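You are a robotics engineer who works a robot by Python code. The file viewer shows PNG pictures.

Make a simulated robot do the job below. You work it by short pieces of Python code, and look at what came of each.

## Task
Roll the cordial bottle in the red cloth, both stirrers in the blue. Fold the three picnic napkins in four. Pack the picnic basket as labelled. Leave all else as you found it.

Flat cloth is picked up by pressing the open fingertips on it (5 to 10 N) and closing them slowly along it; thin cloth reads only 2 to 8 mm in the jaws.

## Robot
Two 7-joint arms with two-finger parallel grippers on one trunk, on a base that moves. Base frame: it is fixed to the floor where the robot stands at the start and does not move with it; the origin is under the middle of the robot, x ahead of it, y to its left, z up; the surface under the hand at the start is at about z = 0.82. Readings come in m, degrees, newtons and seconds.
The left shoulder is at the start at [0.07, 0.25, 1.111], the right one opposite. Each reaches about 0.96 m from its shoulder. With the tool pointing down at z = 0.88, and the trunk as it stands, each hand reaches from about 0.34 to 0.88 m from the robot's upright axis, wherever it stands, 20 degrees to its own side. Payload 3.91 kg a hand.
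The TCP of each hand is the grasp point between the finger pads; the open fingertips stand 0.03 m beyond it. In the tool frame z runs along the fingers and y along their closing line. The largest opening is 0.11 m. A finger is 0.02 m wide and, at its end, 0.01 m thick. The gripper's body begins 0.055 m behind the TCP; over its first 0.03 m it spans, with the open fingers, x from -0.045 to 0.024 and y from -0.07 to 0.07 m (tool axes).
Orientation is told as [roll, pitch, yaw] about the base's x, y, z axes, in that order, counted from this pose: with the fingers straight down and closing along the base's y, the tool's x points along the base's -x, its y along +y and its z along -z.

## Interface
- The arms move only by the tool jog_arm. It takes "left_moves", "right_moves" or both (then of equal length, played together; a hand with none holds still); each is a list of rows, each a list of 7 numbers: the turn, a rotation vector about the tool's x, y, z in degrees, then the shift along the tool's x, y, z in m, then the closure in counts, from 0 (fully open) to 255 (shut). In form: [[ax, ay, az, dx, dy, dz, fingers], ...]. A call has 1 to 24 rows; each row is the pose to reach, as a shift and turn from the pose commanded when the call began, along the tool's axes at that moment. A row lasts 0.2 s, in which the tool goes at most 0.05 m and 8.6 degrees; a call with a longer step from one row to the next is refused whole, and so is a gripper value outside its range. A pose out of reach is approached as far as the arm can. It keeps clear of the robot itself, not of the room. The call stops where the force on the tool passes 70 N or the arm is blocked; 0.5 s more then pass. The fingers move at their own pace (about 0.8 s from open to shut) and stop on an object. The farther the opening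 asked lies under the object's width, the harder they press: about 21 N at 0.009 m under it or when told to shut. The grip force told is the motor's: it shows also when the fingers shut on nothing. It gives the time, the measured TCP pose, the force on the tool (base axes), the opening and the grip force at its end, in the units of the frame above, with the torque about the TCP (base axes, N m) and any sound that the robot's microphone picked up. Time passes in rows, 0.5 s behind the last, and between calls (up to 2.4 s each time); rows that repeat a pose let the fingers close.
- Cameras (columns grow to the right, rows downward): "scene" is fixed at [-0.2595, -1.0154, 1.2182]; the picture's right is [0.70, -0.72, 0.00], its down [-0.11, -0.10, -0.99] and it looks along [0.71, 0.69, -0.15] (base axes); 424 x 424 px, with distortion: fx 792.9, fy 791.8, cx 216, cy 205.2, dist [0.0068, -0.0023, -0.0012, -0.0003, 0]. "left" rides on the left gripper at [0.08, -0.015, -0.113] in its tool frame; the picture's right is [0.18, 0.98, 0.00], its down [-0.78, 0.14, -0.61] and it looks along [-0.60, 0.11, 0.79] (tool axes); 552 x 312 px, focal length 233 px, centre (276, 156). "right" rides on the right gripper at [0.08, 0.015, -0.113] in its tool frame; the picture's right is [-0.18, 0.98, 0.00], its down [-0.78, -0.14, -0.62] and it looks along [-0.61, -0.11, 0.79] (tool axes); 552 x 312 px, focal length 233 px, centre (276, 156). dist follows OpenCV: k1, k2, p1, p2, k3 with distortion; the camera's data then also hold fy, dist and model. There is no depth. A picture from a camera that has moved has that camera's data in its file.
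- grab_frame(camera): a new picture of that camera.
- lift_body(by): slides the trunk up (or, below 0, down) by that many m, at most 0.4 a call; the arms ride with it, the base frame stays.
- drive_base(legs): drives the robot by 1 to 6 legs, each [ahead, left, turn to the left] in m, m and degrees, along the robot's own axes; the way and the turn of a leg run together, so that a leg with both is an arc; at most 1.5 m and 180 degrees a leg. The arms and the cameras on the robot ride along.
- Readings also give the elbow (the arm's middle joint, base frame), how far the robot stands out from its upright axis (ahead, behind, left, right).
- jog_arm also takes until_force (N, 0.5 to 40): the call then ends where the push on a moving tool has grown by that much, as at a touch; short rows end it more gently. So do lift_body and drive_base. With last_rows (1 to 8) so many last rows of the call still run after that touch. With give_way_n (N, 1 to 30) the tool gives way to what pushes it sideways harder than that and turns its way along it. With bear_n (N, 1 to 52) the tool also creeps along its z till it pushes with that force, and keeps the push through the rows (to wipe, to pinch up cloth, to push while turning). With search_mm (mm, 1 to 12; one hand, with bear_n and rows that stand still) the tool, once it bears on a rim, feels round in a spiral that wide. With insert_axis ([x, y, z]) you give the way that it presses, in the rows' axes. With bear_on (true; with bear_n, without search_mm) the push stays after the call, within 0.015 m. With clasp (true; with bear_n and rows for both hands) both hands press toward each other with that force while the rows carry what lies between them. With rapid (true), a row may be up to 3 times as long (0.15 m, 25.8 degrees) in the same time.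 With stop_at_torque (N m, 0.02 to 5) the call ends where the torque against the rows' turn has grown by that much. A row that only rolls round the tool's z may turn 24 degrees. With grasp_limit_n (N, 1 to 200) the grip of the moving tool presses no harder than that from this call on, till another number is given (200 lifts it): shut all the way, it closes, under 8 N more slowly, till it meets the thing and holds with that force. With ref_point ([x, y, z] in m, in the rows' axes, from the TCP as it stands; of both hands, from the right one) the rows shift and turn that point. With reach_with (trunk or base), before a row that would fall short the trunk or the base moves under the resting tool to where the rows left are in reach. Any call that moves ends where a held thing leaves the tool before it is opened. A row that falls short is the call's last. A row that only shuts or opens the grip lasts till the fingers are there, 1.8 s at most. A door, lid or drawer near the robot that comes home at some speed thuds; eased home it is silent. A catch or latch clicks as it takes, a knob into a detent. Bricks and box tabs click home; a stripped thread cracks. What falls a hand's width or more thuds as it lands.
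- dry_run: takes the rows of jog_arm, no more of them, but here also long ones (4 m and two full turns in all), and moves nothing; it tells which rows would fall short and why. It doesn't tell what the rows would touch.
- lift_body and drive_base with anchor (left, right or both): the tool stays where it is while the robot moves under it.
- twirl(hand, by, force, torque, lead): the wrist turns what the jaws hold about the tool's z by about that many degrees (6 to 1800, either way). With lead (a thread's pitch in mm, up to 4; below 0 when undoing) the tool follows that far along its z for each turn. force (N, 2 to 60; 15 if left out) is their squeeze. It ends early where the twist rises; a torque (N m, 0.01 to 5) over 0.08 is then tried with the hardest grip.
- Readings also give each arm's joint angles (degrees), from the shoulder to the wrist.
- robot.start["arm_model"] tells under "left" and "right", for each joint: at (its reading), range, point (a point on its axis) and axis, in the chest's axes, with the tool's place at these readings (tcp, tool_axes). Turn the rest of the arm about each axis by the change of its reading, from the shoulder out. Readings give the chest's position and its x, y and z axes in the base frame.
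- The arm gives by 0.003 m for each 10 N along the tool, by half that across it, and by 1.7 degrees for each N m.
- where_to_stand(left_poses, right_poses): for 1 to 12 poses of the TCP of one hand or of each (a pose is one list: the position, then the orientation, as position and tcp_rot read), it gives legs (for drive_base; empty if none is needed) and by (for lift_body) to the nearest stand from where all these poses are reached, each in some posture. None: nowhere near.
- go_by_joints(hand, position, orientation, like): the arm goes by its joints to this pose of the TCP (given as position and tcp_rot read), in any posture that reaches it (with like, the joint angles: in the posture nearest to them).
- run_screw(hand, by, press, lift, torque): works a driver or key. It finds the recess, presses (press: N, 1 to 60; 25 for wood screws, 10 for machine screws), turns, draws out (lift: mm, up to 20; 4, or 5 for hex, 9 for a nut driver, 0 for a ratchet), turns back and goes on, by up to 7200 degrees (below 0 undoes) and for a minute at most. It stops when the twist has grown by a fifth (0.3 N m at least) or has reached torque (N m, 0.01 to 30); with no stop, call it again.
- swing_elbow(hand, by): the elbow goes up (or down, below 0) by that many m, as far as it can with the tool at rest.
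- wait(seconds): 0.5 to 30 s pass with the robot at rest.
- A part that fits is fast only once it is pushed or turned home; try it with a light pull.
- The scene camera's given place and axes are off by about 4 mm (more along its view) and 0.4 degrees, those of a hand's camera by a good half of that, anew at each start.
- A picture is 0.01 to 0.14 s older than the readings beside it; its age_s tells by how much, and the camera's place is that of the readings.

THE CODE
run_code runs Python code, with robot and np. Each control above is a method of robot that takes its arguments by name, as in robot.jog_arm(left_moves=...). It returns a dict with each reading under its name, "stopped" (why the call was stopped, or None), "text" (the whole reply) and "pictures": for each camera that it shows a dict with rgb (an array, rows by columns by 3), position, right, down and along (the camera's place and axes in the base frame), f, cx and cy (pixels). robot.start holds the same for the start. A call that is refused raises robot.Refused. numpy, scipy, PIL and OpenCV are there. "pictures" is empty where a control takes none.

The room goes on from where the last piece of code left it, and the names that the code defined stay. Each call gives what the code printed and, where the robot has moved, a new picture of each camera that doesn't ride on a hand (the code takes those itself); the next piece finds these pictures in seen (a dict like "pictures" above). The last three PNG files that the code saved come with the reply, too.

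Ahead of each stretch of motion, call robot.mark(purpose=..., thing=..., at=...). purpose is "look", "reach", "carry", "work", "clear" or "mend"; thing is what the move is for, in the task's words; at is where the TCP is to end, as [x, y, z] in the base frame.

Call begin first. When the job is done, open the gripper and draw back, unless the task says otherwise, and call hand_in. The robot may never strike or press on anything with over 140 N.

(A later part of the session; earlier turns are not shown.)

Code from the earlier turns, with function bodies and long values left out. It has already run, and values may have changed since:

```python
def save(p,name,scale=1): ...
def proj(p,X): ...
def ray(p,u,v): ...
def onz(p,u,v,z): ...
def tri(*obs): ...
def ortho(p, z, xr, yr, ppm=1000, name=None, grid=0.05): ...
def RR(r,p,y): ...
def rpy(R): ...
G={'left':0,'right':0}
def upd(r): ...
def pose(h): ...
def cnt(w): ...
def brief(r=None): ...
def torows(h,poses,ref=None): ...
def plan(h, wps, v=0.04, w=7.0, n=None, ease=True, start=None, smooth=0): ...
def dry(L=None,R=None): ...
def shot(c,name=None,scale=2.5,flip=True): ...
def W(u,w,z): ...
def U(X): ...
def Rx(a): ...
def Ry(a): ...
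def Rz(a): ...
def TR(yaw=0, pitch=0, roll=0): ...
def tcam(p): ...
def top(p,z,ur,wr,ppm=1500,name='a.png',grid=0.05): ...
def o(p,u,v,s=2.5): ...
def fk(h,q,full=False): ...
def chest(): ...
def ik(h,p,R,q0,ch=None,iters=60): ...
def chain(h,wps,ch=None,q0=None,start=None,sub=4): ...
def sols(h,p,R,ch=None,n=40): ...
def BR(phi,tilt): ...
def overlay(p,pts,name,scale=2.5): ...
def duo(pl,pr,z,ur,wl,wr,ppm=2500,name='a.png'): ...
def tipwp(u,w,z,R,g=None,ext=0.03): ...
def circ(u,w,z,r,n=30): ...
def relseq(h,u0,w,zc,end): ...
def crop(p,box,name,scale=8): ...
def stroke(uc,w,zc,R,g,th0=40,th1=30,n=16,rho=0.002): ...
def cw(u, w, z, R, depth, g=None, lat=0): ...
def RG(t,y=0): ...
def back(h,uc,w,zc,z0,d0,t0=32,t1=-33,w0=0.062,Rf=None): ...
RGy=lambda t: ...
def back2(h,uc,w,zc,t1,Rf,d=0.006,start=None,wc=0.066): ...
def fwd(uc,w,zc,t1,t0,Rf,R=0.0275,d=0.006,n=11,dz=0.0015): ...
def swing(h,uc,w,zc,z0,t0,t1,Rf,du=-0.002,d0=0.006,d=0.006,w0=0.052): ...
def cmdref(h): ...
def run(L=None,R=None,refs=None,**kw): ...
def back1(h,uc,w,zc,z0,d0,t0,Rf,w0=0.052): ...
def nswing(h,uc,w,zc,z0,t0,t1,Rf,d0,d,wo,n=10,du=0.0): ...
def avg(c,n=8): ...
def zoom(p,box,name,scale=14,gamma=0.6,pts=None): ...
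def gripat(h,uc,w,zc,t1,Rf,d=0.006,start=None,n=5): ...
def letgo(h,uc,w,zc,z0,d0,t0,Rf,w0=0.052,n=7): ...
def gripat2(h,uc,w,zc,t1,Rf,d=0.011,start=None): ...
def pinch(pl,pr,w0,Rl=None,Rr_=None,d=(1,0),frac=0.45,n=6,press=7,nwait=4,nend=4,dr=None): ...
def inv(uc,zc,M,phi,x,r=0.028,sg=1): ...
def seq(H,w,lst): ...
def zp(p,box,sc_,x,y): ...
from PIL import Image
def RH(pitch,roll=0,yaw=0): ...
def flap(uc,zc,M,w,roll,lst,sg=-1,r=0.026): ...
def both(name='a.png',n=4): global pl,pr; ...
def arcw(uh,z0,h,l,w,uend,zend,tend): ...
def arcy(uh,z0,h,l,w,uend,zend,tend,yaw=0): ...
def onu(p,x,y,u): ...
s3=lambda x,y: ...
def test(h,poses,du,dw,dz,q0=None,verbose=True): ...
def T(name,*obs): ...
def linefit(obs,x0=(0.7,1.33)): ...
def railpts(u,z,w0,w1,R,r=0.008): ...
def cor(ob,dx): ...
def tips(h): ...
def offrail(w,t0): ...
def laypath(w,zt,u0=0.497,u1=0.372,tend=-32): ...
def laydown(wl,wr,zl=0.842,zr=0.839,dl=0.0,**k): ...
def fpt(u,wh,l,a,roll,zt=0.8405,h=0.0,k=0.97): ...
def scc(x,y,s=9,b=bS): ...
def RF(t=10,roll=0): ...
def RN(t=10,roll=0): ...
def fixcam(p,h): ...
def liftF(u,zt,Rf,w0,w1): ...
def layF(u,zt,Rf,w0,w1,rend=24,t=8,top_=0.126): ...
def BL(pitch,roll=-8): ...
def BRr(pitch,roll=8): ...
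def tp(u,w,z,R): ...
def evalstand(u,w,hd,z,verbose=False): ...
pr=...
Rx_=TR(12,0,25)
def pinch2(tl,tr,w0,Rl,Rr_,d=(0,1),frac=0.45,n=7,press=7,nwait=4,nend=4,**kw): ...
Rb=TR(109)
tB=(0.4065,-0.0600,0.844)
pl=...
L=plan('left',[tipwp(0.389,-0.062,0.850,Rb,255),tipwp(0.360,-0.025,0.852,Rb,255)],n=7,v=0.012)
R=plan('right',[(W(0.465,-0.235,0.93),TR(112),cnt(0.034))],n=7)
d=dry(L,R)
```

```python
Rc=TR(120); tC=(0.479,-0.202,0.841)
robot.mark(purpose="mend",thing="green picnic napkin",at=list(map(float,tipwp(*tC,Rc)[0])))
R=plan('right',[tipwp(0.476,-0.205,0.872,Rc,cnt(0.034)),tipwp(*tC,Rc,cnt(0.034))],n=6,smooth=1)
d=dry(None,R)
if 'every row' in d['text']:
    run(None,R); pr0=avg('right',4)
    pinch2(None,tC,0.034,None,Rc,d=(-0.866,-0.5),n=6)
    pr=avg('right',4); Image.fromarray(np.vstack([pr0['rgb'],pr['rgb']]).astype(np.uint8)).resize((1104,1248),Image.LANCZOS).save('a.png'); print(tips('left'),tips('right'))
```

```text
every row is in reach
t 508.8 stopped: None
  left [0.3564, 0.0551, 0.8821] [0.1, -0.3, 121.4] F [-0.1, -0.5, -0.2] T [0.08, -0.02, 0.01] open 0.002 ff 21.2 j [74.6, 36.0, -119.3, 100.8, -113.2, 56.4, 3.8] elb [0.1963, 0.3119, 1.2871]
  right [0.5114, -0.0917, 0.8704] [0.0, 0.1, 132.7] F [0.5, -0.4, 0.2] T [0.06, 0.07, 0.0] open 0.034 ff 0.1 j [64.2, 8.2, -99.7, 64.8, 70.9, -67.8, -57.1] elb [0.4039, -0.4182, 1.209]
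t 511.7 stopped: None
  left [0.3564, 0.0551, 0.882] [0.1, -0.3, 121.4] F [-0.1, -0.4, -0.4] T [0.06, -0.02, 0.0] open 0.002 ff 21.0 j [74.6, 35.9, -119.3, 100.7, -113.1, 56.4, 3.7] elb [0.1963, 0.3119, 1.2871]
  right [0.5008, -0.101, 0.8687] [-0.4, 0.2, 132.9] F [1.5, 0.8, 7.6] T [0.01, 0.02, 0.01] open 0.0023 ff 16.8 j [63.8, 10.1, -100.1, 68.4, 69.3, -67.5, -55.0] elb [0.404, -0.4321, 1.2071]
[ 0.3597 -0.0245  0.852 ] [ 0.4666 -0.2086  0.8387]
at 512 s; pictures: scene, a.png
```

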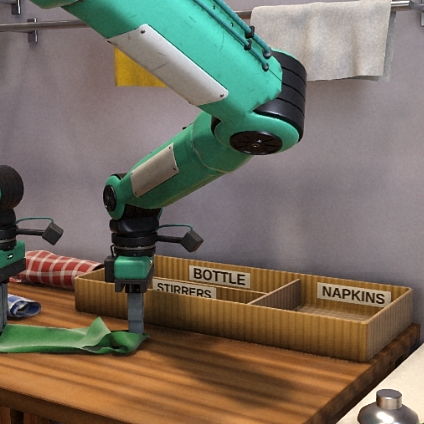

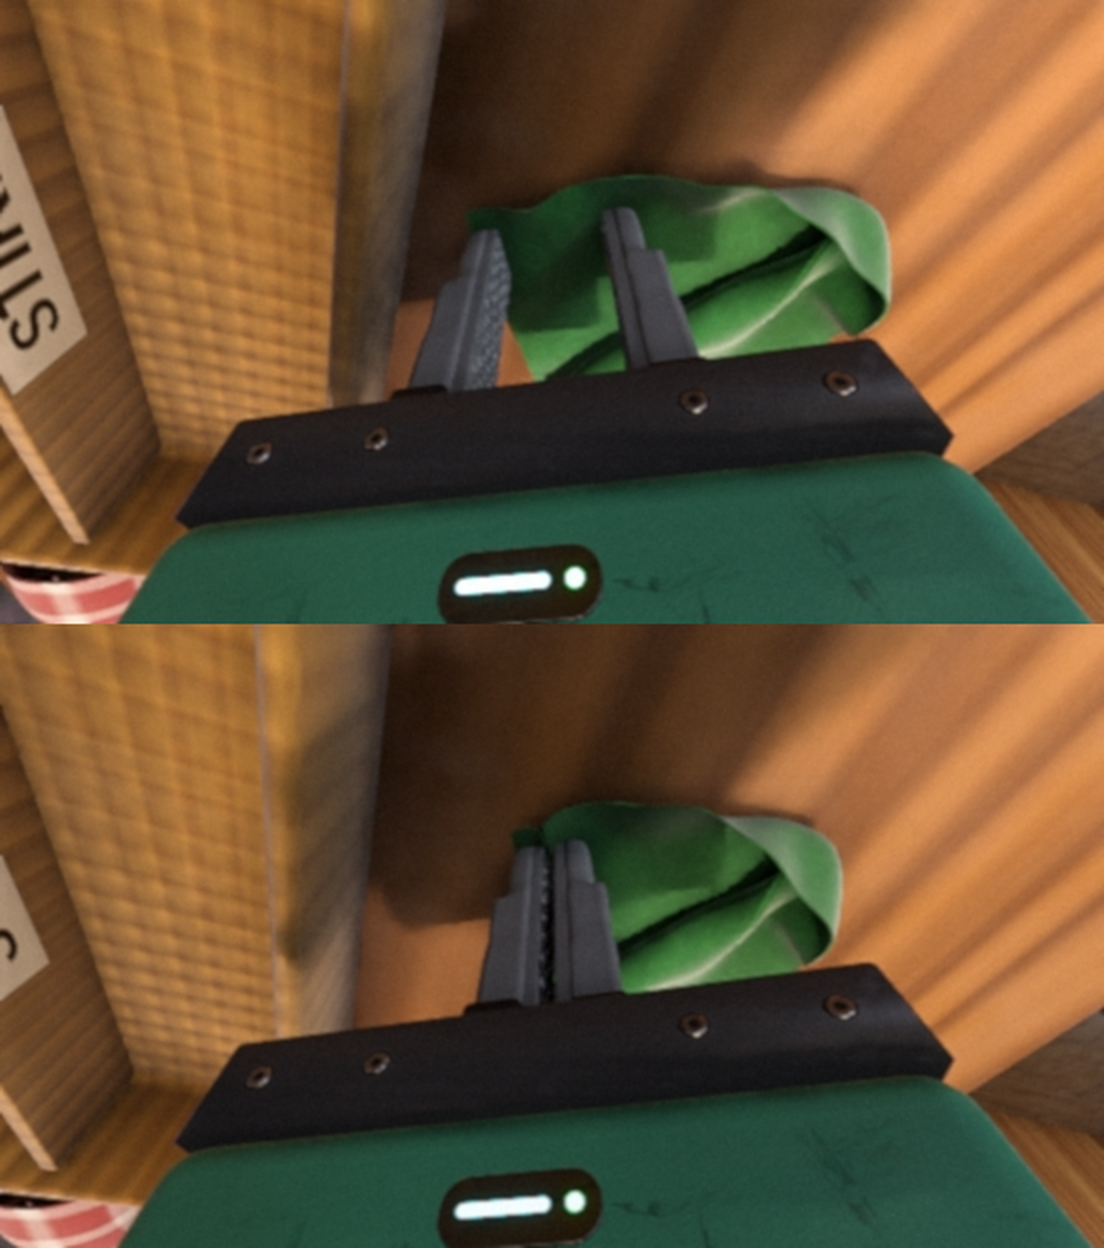

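```python
robot.mark(purpose="mend",thing="green picnic napkin",at=list(map(float,tipwp(0.39,-0.10,1.09,RH(0))[0])))
L=plan('left',[tipwp(0.35,-0.035,0.90,TR(110),255),tipwp(0.36,-0.07,1.0,TR(100),255),tipwp(0.39,-0.10,1.085,RH(0),255)],n=12,smooth=1)
R=plan('right',[tipwp(0.445,-0.227,0.895,TR(114),255),tipwp(0.405,-0.281,0.997,TR(101),255),tipwp(0.388,-0.318,1.082,RH(0),255)],n=12,smooth=1)
print([round(float(np.linalg.norm(a[0]-b[0])),3) for a,b in zip(L,R)])
d=dry(L,R)
if 'every row' in d['text']:
    run(L,R); both('a.png',4); sc=avg('scene',10); zoom(sc,(0,110,220,380),'c.png',4,0.7)
```

```text
[0.213, 0.213, 0.212, 0.211, 0.211, 0.211, 0.212, 0.212, 0.214, 0.215, 0.217, 0.218]
every row is in reach
t 515.2 stopped: None
  left [0.4026, -0.0114, 1.1148] [0.3, -0.1, 103.0] F [-0.1, -0.4, -0.1] T [0.02, -0.03, 0.02] open 0.002 ff 21.3 j [94.9, 32.8, -108.2, 110.5, -91.6, 74.1, -12.8] elb [0.2262, 0.299, 1.4099]
  right [0.4493, -0.2247, 1.1117] [0.7, 0.0, 102.6] F [0.5, 0.0, 0.1] T [0.04, 0.09, 0.01] open 0.0023 ff 16.0 j [78.5, 35.0, -88.8, 110.7, 79.7, -88.4, -13.8] elb [0.419, -0.5951, 1.3189]
at 516 s; pictures: scene, a.png, c.png
```

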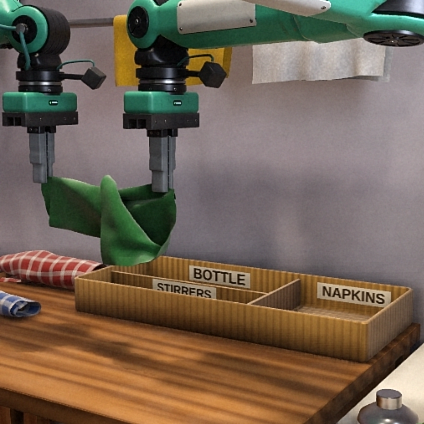

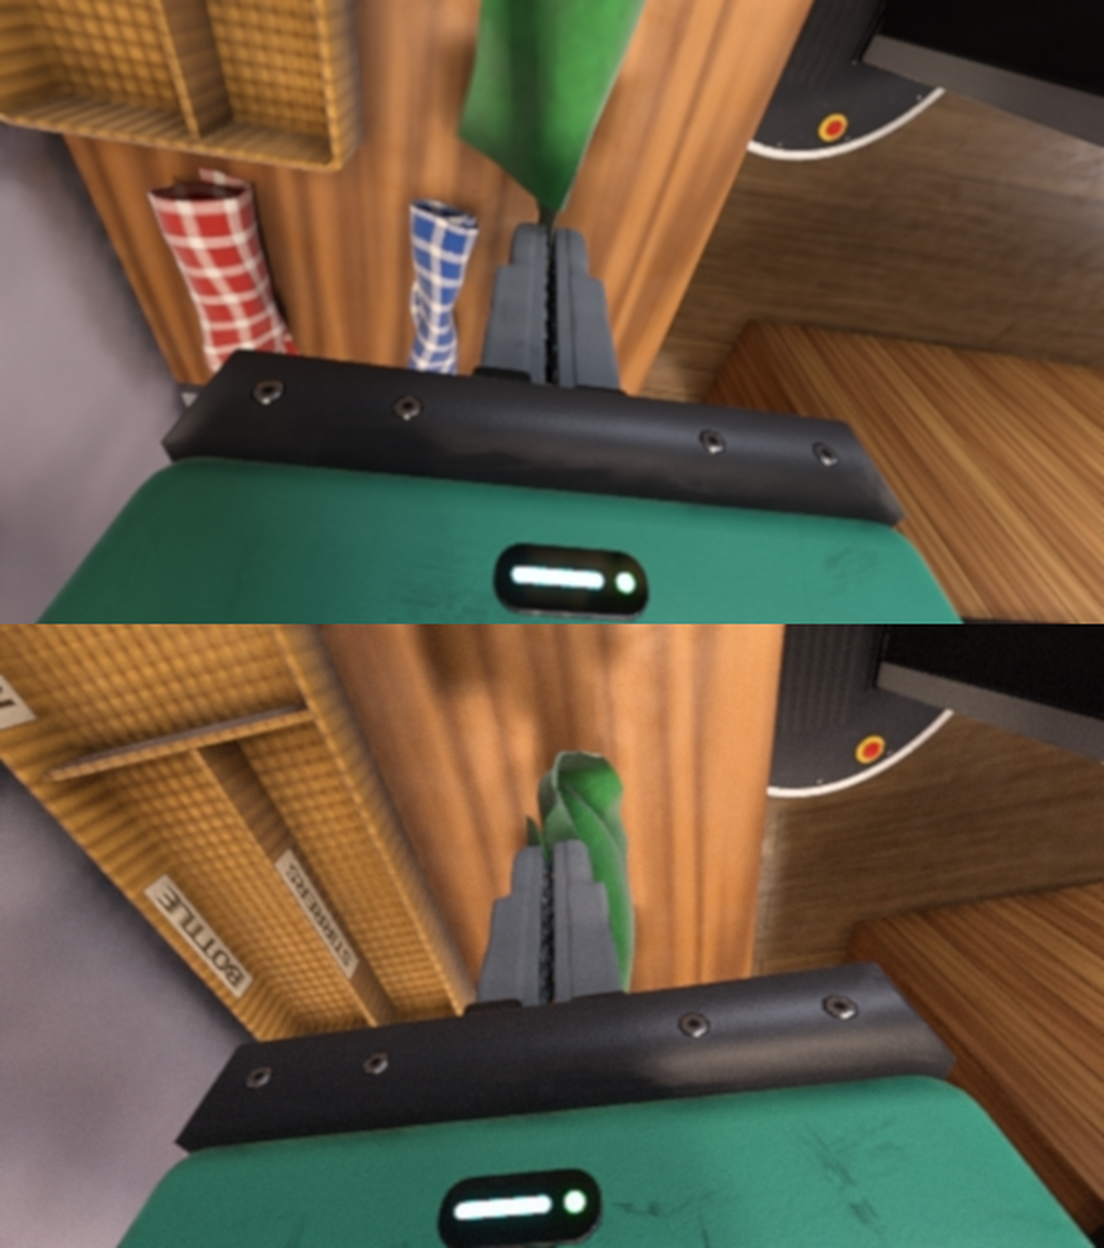

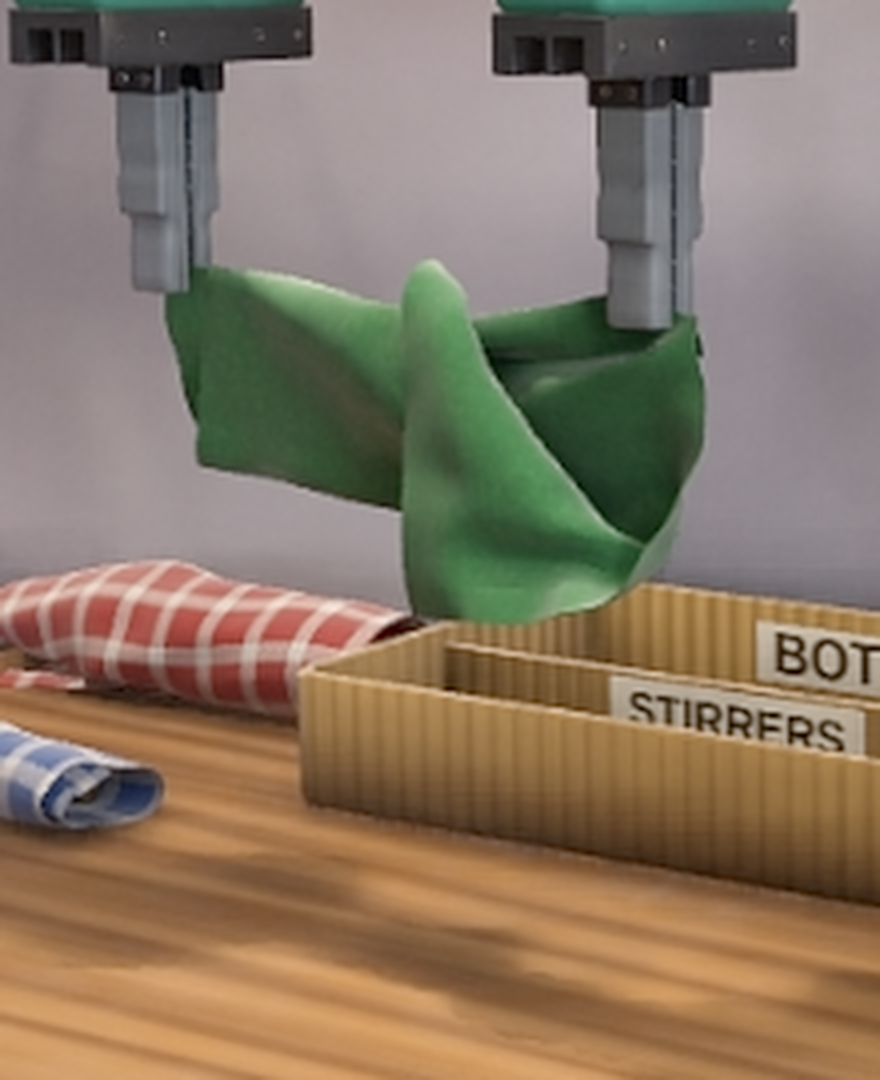

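```python
def pairpose(uc,wc,zc,sp,ang,rl,rr,pitch=0):
    a=np.radians(ang); dw,dz=sp/2*np.cos(a),sp/2*np.sin(a)
    return tipwp(uc+0.001,wc+dw,zc+dz+0.0015,RH(pitch,rl),255),tipwp(uc-0.001,wc-dw,zc-dz-0.0015,RH(pitch,rr),255)
Q=[pairpose(0.39,-0.209-0.01*s,1.0835+0.09*s,0.217-0.005*s,78*s,25*s,55*s) for s in np.linspace(0,1,5)[1:]]
robot.mark(purpose="mend",thing="green picnic napkin",at=list(map(float,Q[-1][0][0])))
s_=np.cumsum([0.5,1,1,1,1,1,1,1,0.7,0.3]); s_/=s_[-1]
Q=[pairpose(0.39,-0.209-0.01*s,1.0835+0.09*s,0.217-0.005*s,78*s,25*s,55*s) for s in s_]
L=[q[0] for q in Q]; R=[q[1] for q in Q]
d=dry(L,R)
if 'every row' in d['text']:
    run(L,R); both('a.png',4); sc=avg('scene',10); zoom(sc,(0,20,240,300),'c.png',4,0.7)
```

```text
every row is in reach
t 518.0 stopped: None
  left [0.4271, -0.1196, 1.3055] [-0.3, -24.9, 102.7] F [-0.5, -0.2, -1.8] T [-0.03, -0.05, 0.02] open 0.002 ff 21.3 j [116.2, 6.1, -106.2, 93.2, -68.8, 101.1, -10.0] elb [0.2812, 0.1291, 1.5571]
  right [0.4385, -0.1742, 1.0856] [-0.6, -55.2, 103.2] F [1.2, 0.2, 1.7] T [0.1, 0.12, 0.13] open 0.0023 ff 16.0 j [54.0, 45.8, -73.7, 109.0, 100.0, -42.7, -46.9] elb [0.3422, -0.6751, 1.218]
at 520 s; pictures: scene, a.png, c.png
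```

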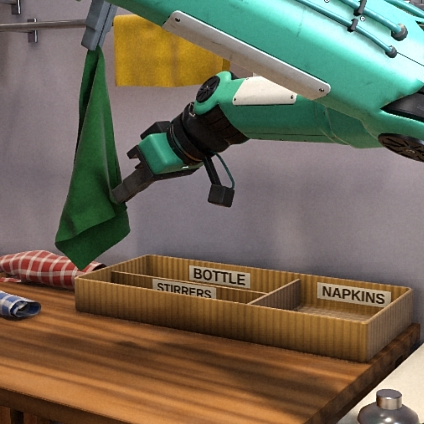

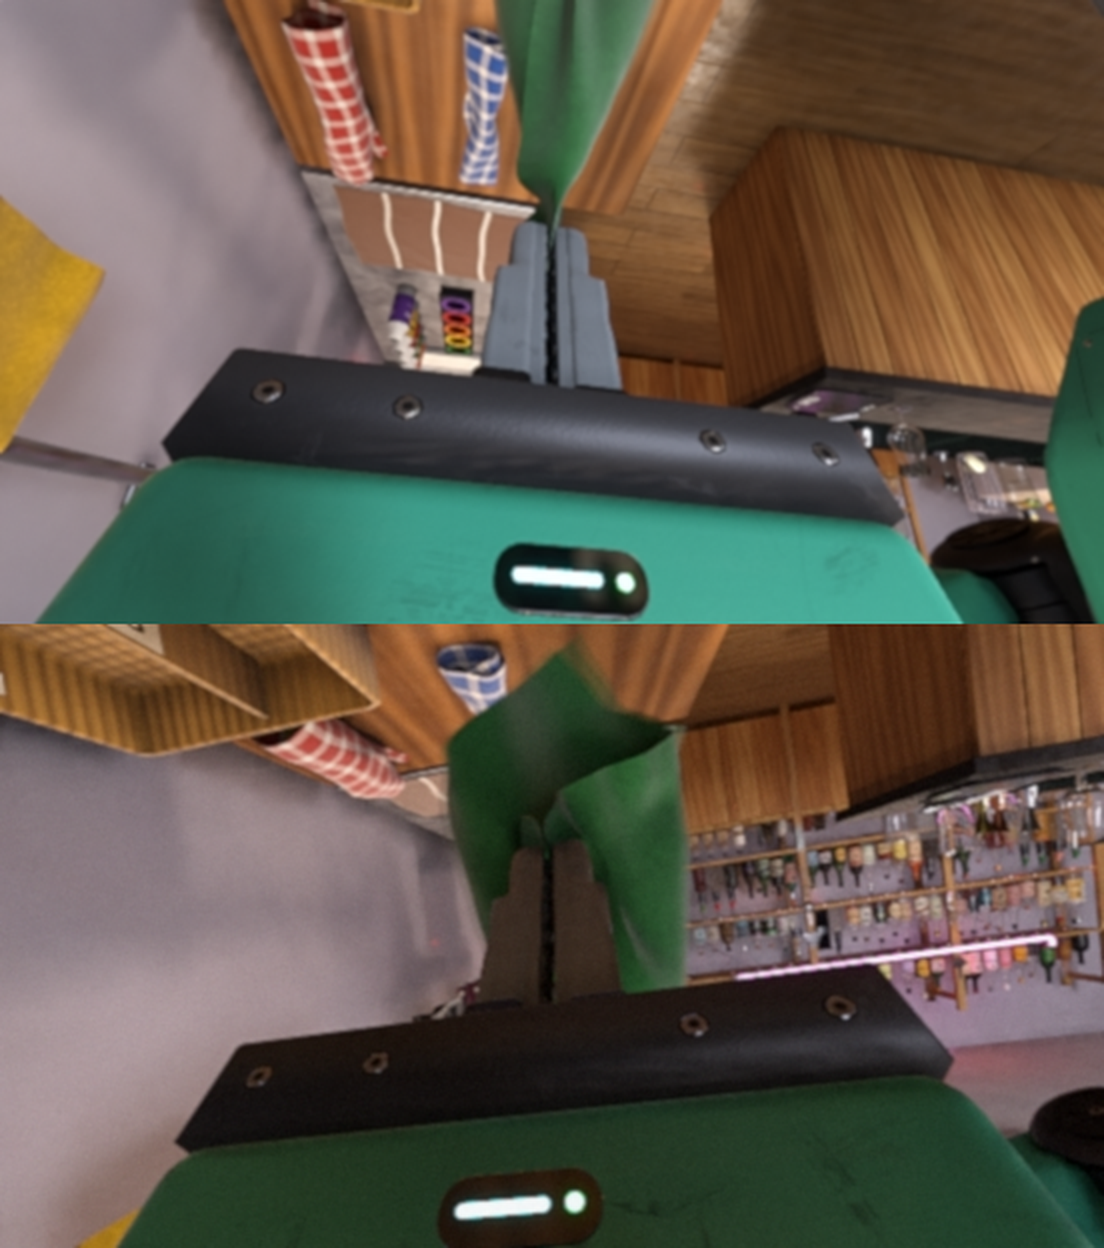

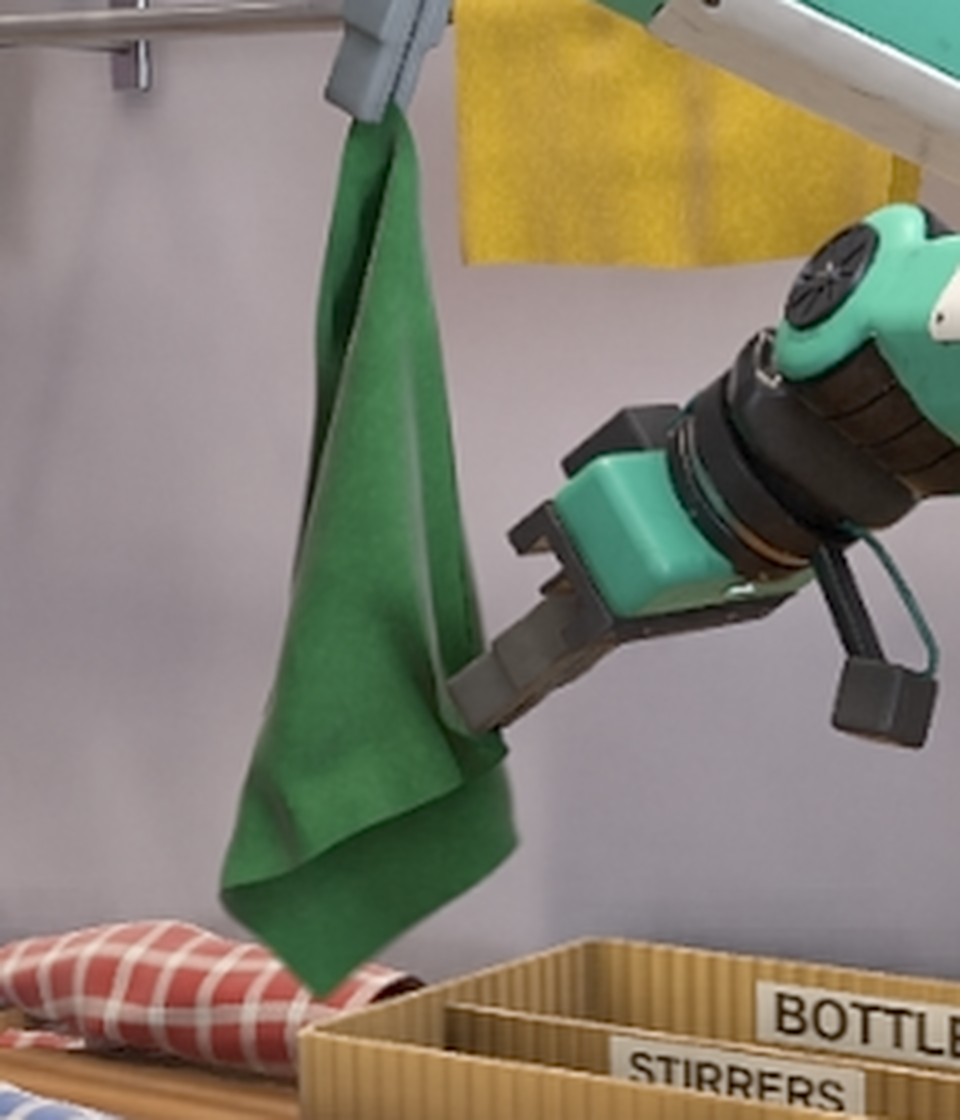

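```python
robot.mark(purpose="mend",thing="green picnic napkin",at=list(map(float,tipwp(0.39,-0.10,1.085,RH(0))[0])))
Q=[pairpose(0.39,-0.209-0.01*s,1.0835+0.09*s,0.217-0.007*s,78*s,25*s,55*s) for s in 1-s_]
L=[q[0] for q in Q]; R=[q[1] for q in Q]
d=dry(L,R)
if 'every row' in d['text']:
    run(L,R); both('a.png',4); sc=avg('scene',10); zoom(sc,(0,110,220,380),'c.png',4,0.7)
```

```text
every row is in reach
t 522.4 stopped: None
  left [0.4029, -0.0111, 1.1153] [0.2, 0.0, 102.5] F [-0.2, -0.5, 0.2] T [0.04, -0.05, 0.02] open 0.002 ff 20.8 j [98.5, 31.8, -112.5, 110.6, -89.4, 70.7, -13.3] elb [0.2279, 0.293, 1.43]
  right [0.4481, -0.2238, 1.1121] [0.0, 0.3, 102.4] F [0.5, -0.3, 0.0] T [0.08, 0.09, 0.0] open 0.0023 ff 16.2 j [79.4, 34.8, -89.8, 111.1, 79.4, -87.9, -12.9] elb [0.42, -0.593, 1.3231]
at 523 s; pictures: scene, a.png, c.png
```

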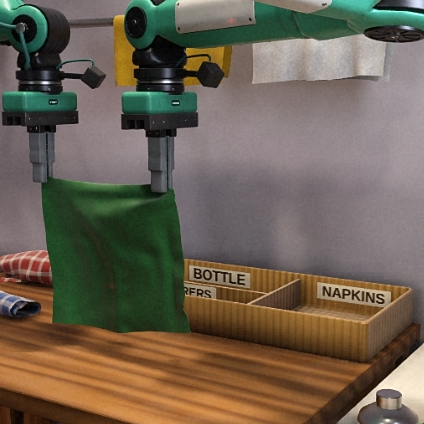

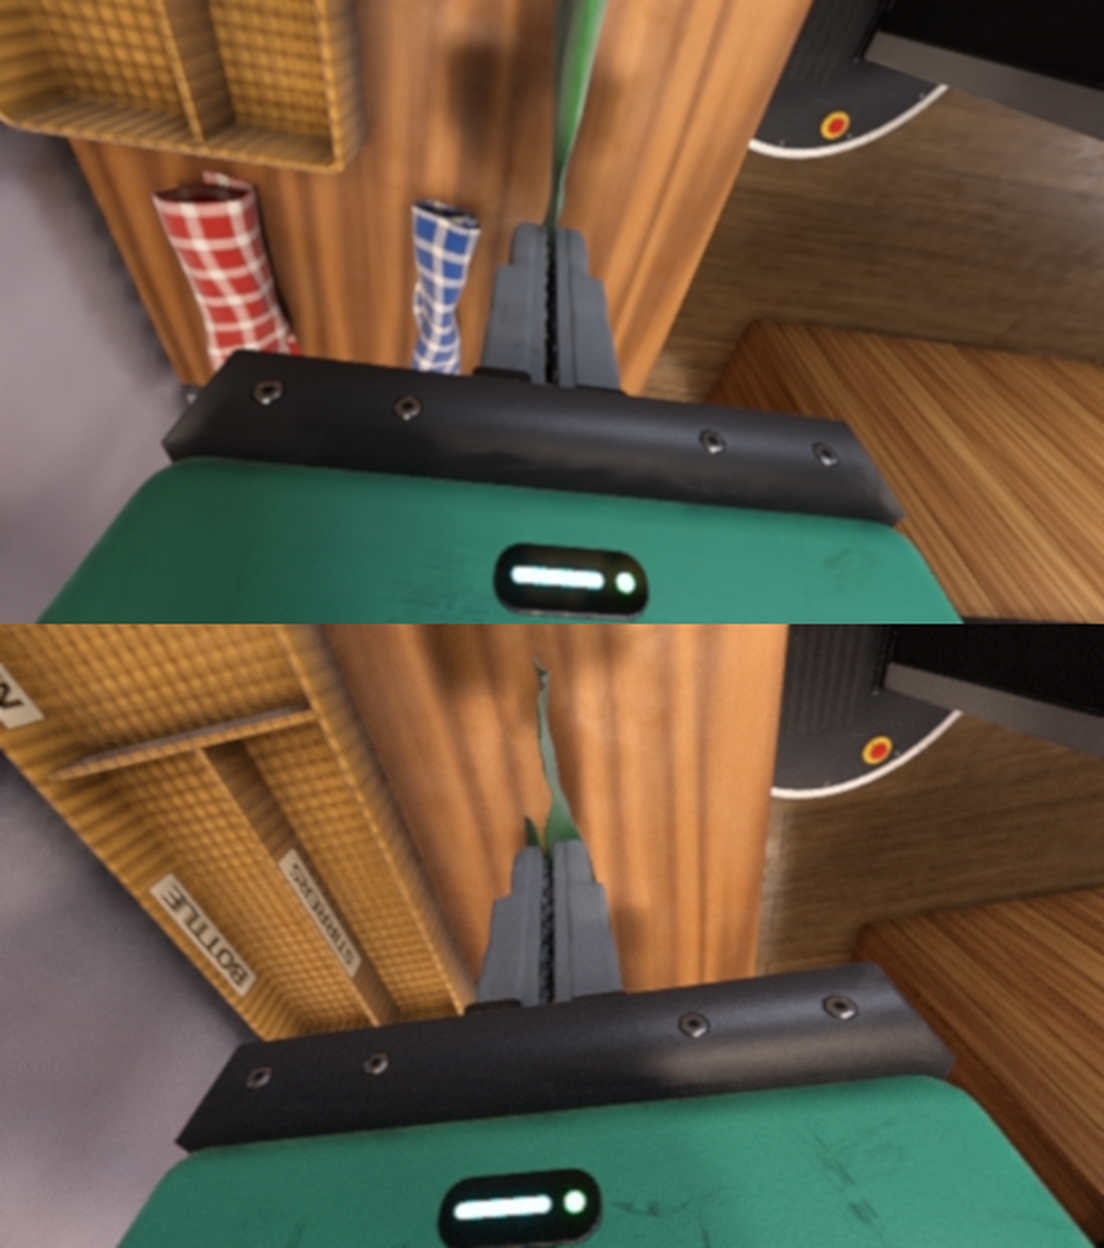

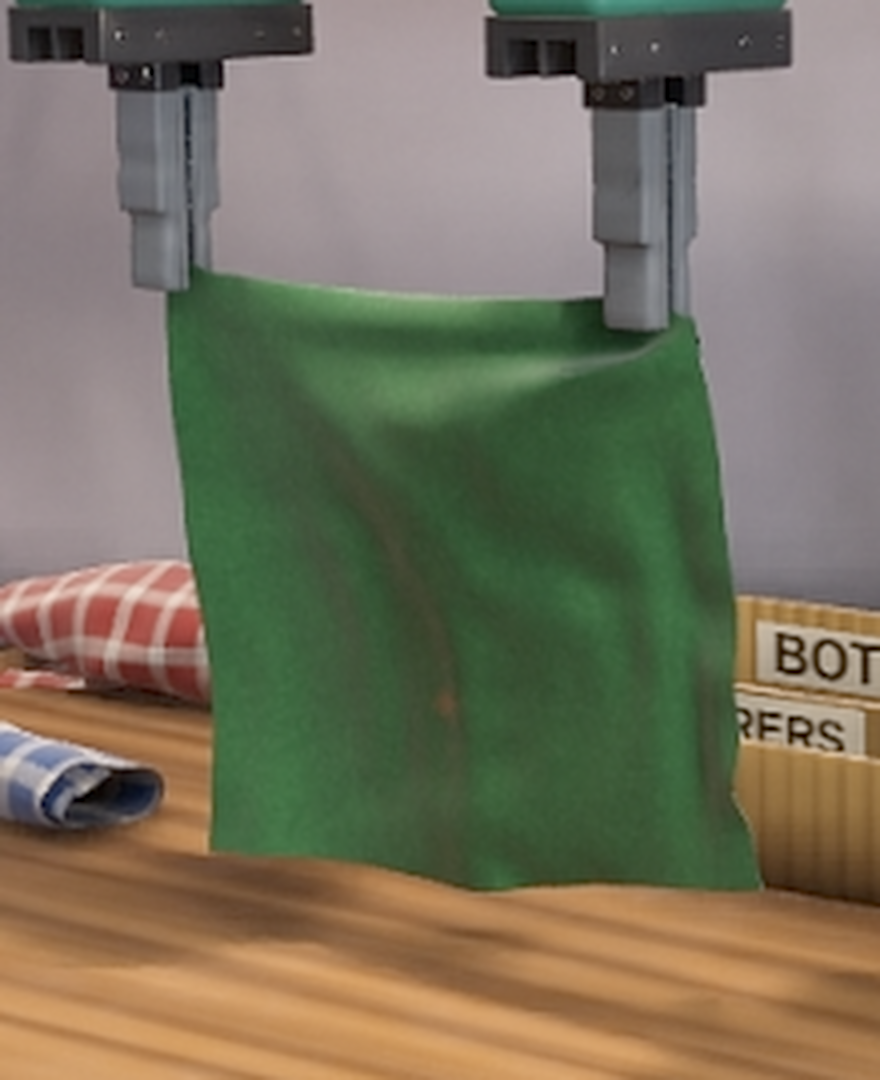

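```python
sc=avg('scene',10); bS=(0,110,220,380); zoom(sc,bS,'c.png',4,0.7,pts=[W(*tips(h)) for h in('left','right')])
def scq(x,y,s=4,b=bS): return (sc,b[0]+x/s-0.5-1.7,b[1]+y/s-0.5-3.4)
for nm,x,y in[('BL',210,852),('BR',763,888),('BM',490,891),('TL',168,295),('TR',695,322)]: print(nm,onu(*scq(x,y),0.39).round(4))
print(tips('left'),tips('right'))
pr=avg('right',8); zoom(pr,(240,0,330,130),'a.png',8,0.6)
```

```text
BL [ 0.39   -0.1076  0.864 ]
BR [ 0.39   -0.3603  0.8913]
BM [ 0.39   -0.2428  0.8709]
TL [ 0.39   -0.0955  1.0775]
TR [ 0.39   -0.3343  1.0833]
[ 0.3905 -0.0994  1.0853] [ 0.3879 -0.317   1.0821]
at 523 s; pictures: c.png, a.png
```

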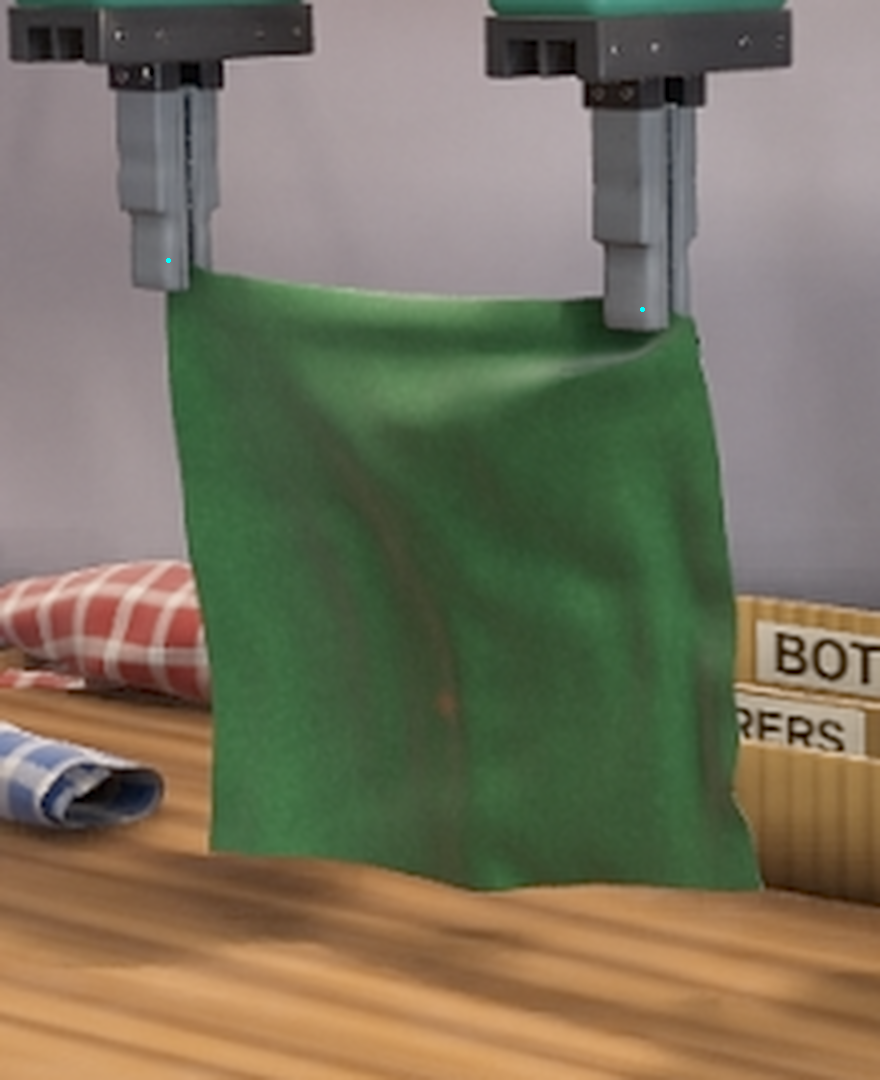

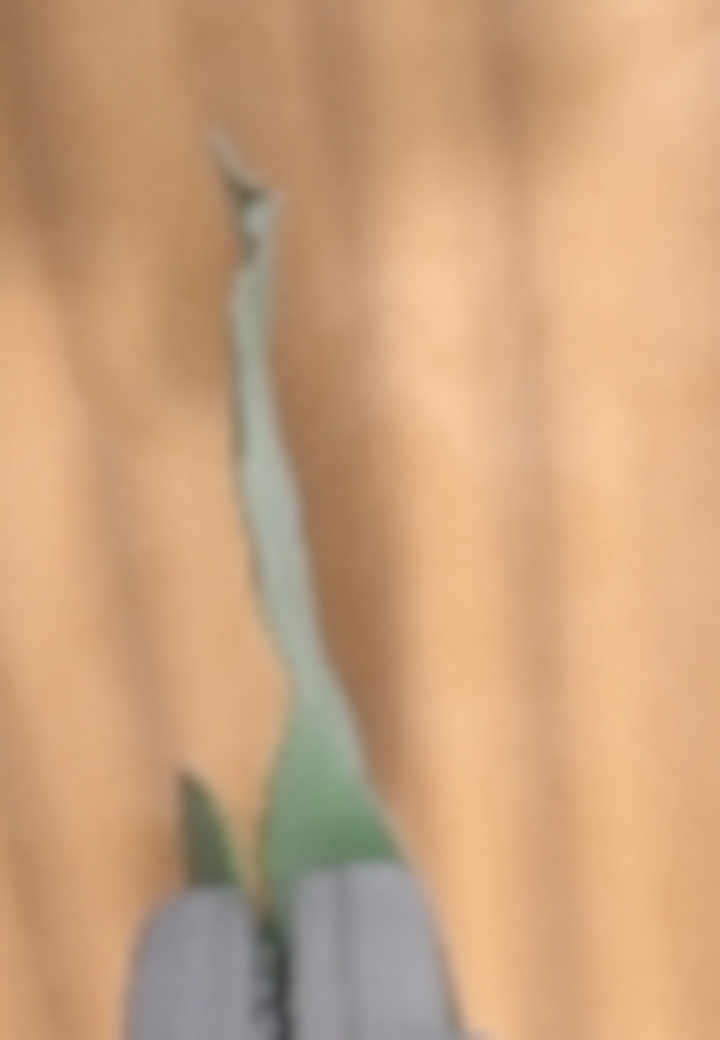

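```python
lL,lR=0.218,0.194; wLg,wRg=-0.1,-0.316
robot.mark(purpose="work",thing="green picnic napkin",at=list(map(float,tipwp(0.488,wLg,0.945,RH(0))[0])))
out=[]
for h,w,zt,l,du in(('left',wLg,0.842,lL,0.001),('right',wRg,0.839,lR,-0.001)):
    A=plan(h,[tipwp(0.345+du,w,zt+l+0.016,RH(0),255),tipwp(0.335+du,w,zt+l+0.008,RH(0),255)],n=5)
    A+=plan(h,[tipwp(0.352+du,w,zt+l-0.002,RH(0),255),tipwp(0.385+du,w,zt+l-0.027,RH(0),255),tipwp(0.475+du,w,zt+l-0.108,RH(0),255),tipwp(0.488+du,w,zt+l-0.116,RH(0),255)],start=A[-1],n=13,smooth=1); out.append(A)
L,R=out
d=dry(L,R)
if 'every row' in d['text']:
    run(L,R); both('a.png',6); sc=avg('scene',10); zoom(sc,(0,220,220,390),'c.png',5,0.7)
    duo(fixcam(pl,'left'),fixcam(pr,'right'),0.842,(0.32,0.53),(-0.20,-0.05),(-0.38,-0.20),3300,'b.png')
```

```text
every row is in reach
t 526.6 stopped: None
  left [0.4991, 0.0103, 0.9738] [0.1, 0.0, 102.8] F [-0.4, -0.2, 0.3] T [0.04, -0.05, 0.02] open 0.002 ff 20.9 j [85.0, 22.6, -116.3, 83.5, -91.9, 61.4, -27.6] elb [0.2681, 0.243, 1.3451]
  right [0.5454, -0.2001, 0.9459] [0.2, -0.2, 102.8] F [0.6, -0.3, 0.2] T [0.05, 0.08, 0.01] open 0.0023 ff 16.2 j [68.4, 25.2, -94.7, 81.3, 72.2, -73.5, -30.4] elb [0.416, -0.5331, 1.2489]
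at 527 s; pictures: scene, a.png, c.png, b.png
```

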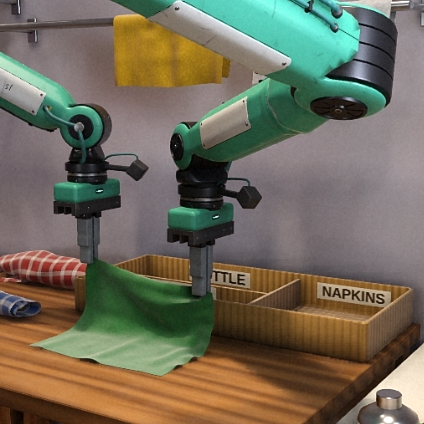

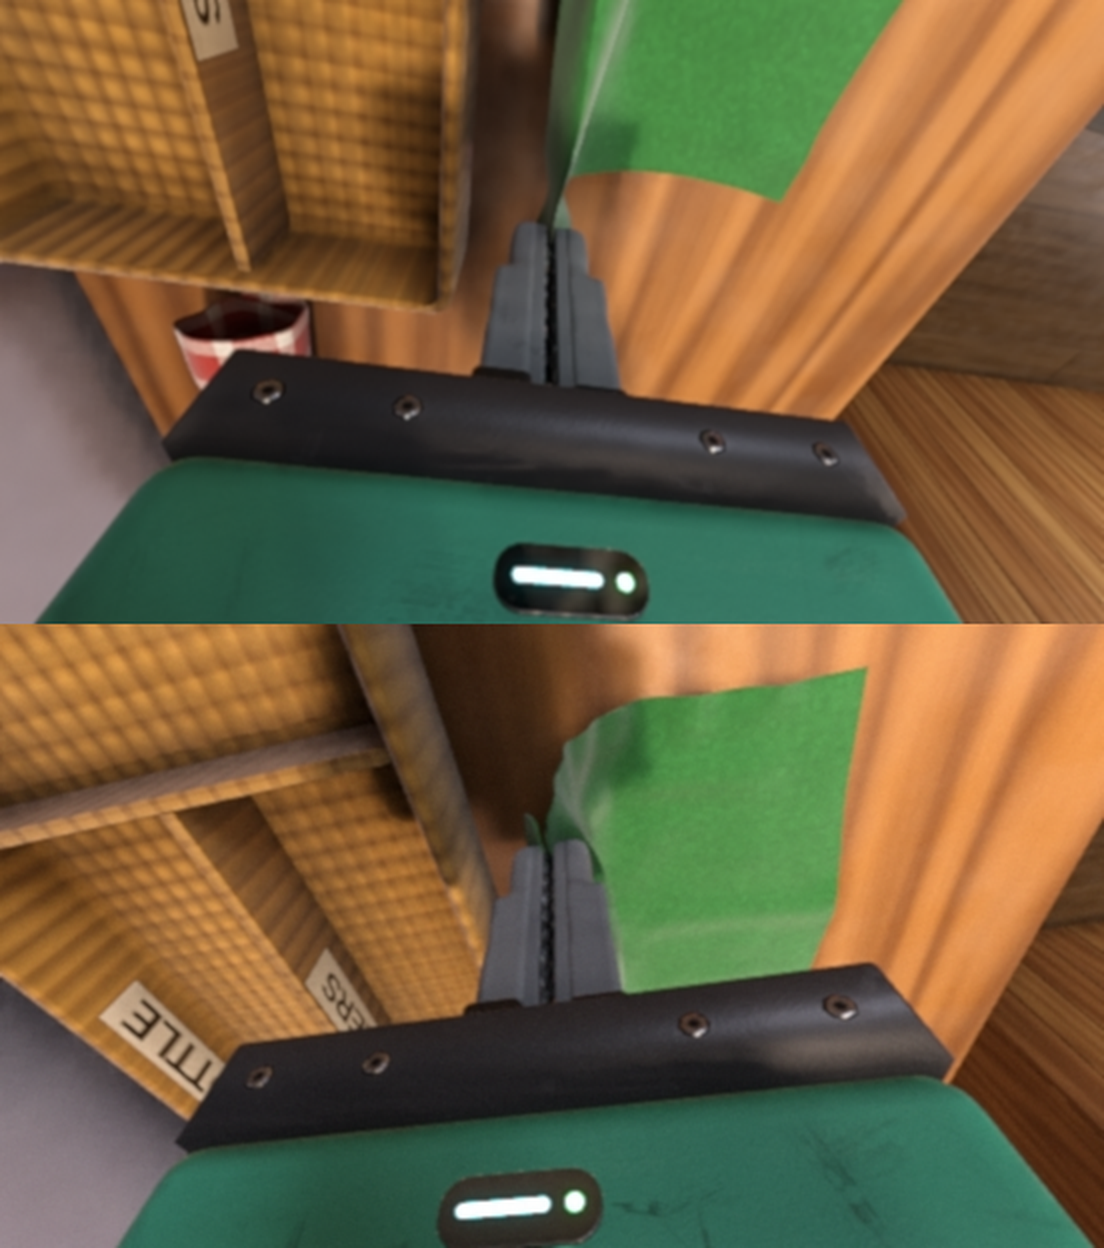

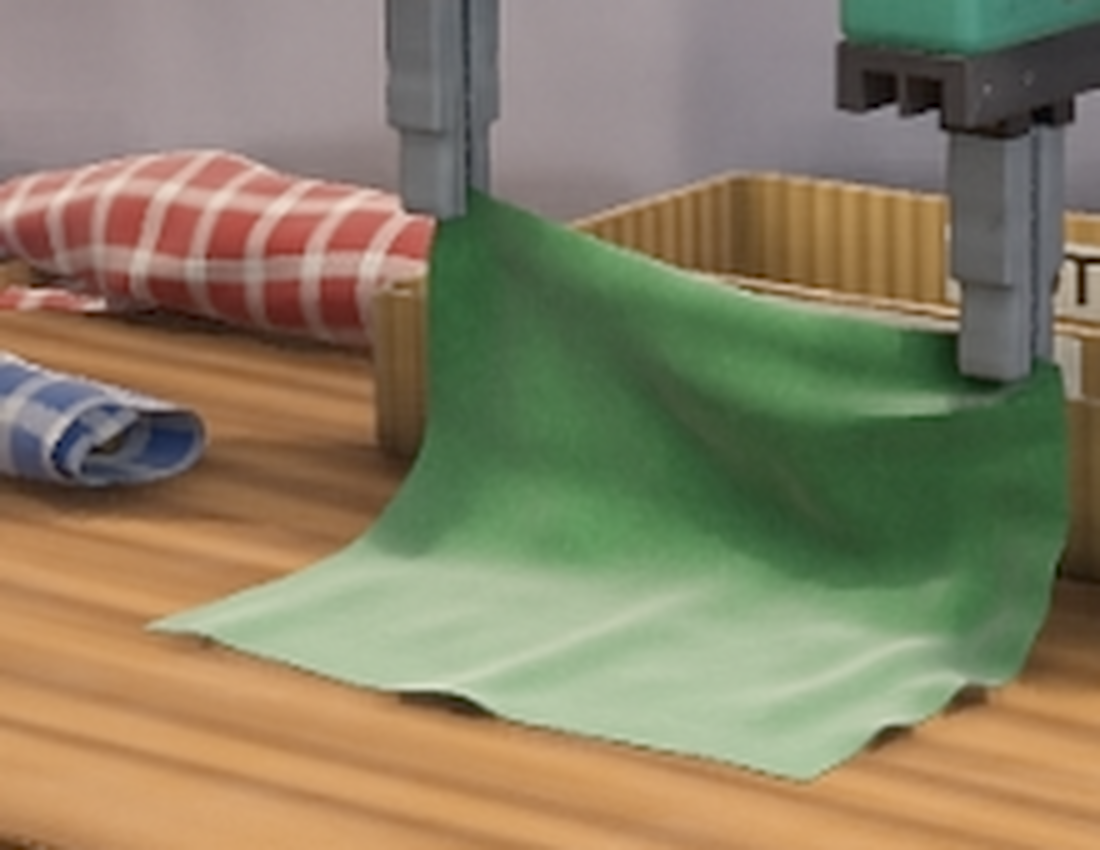

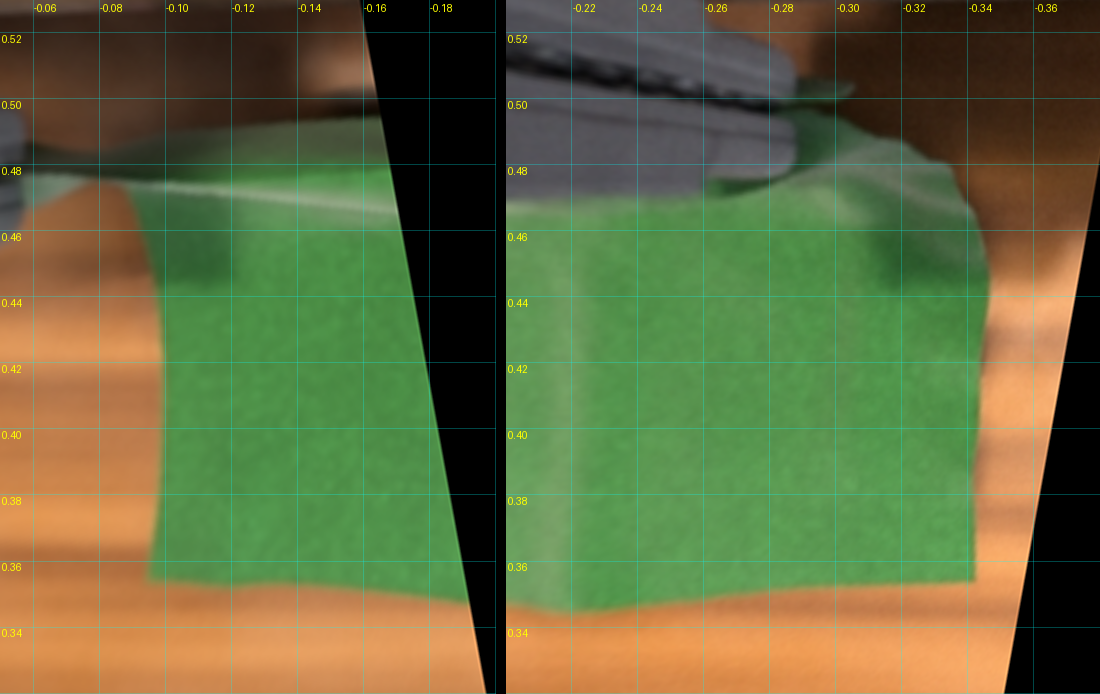

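```python
robot.mark(purpose="work",thing="green picnic napkin",at=list(map(float,tipwp(0.377,wLg,0.853,RH(-25))[0])))
L=plan('left',[tipwp(0.455,wLg,0.842+0.092,RH(-6),255),tipwp(0.41,wLg,0.842+0.06,RH(-16),255),tipwp(0.383,wLg,0.842+0.022,RH(-24),255),tipwp(0.377,wLg,0.853,RH(-25),255)],n=11,smooth=1)
R=plan('right',[tipwp(0.46,-0.317,0.839+0.070,RH(-6),255),tipwp(0.425,-0.318,0.839+0.045,RH(-16),255),tipwp(0.405,-0.318,0.839+0.02,RH(-24),255),tipwp(0.400,-0.318,0.850,RH(-25),255)],n=11,smooth=1)
print([round(float(np.linalg.norm(a[0]-b[0])),3) for a,b in zip(L,R)])
d=dry(L,R)
if 'every row' in d['text']:
    run(L,R); both('a.png',6); sc=avg('scene',10); zoom(sc,(0,260,220,390),'c.png',5,0.7)
    duo(fixcam(pl,'left'),fixcam(pr,'right'),0.843,(0.32,0.53),(-0.20,-0.05),(-0.38,-0.20),3300,'b.png')
```

```text
[0.218, 0.218, 0.218, 0.219, 0.219, 0.219, 0.219, 0.219, 0.219, 0.219, 0.219]
every row is in reach
t 529.3 stopped: None
  left [0.3775, -0.0174, 0.8806] [-25.0, 0.0, 103.0] F [0.1, -0.6, 0.3] T [0.01, 0.06, 0.01] open 0.002 ff 20.6 j [73.2, 26.0, -125.2, 106.3, -150.3, 61.8, 20.1] elb [0.2371, 0.2601, 1.2691]
  right [0.4474, -0.2254, 0.8774] [-25.1, -0.1, 102.9] F [0.7, -0.1, 0.5] T [0.09, 0.18, 0.02] open 0.0023 ff 16.2 j [57.8, 31.9, -103.9, 103.1, 26.7, -67.3, 2.1] elb [0.3771, -0.5859, 1.196]
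at 529 s; pictures: scene, a.png, c.png, b.png
```

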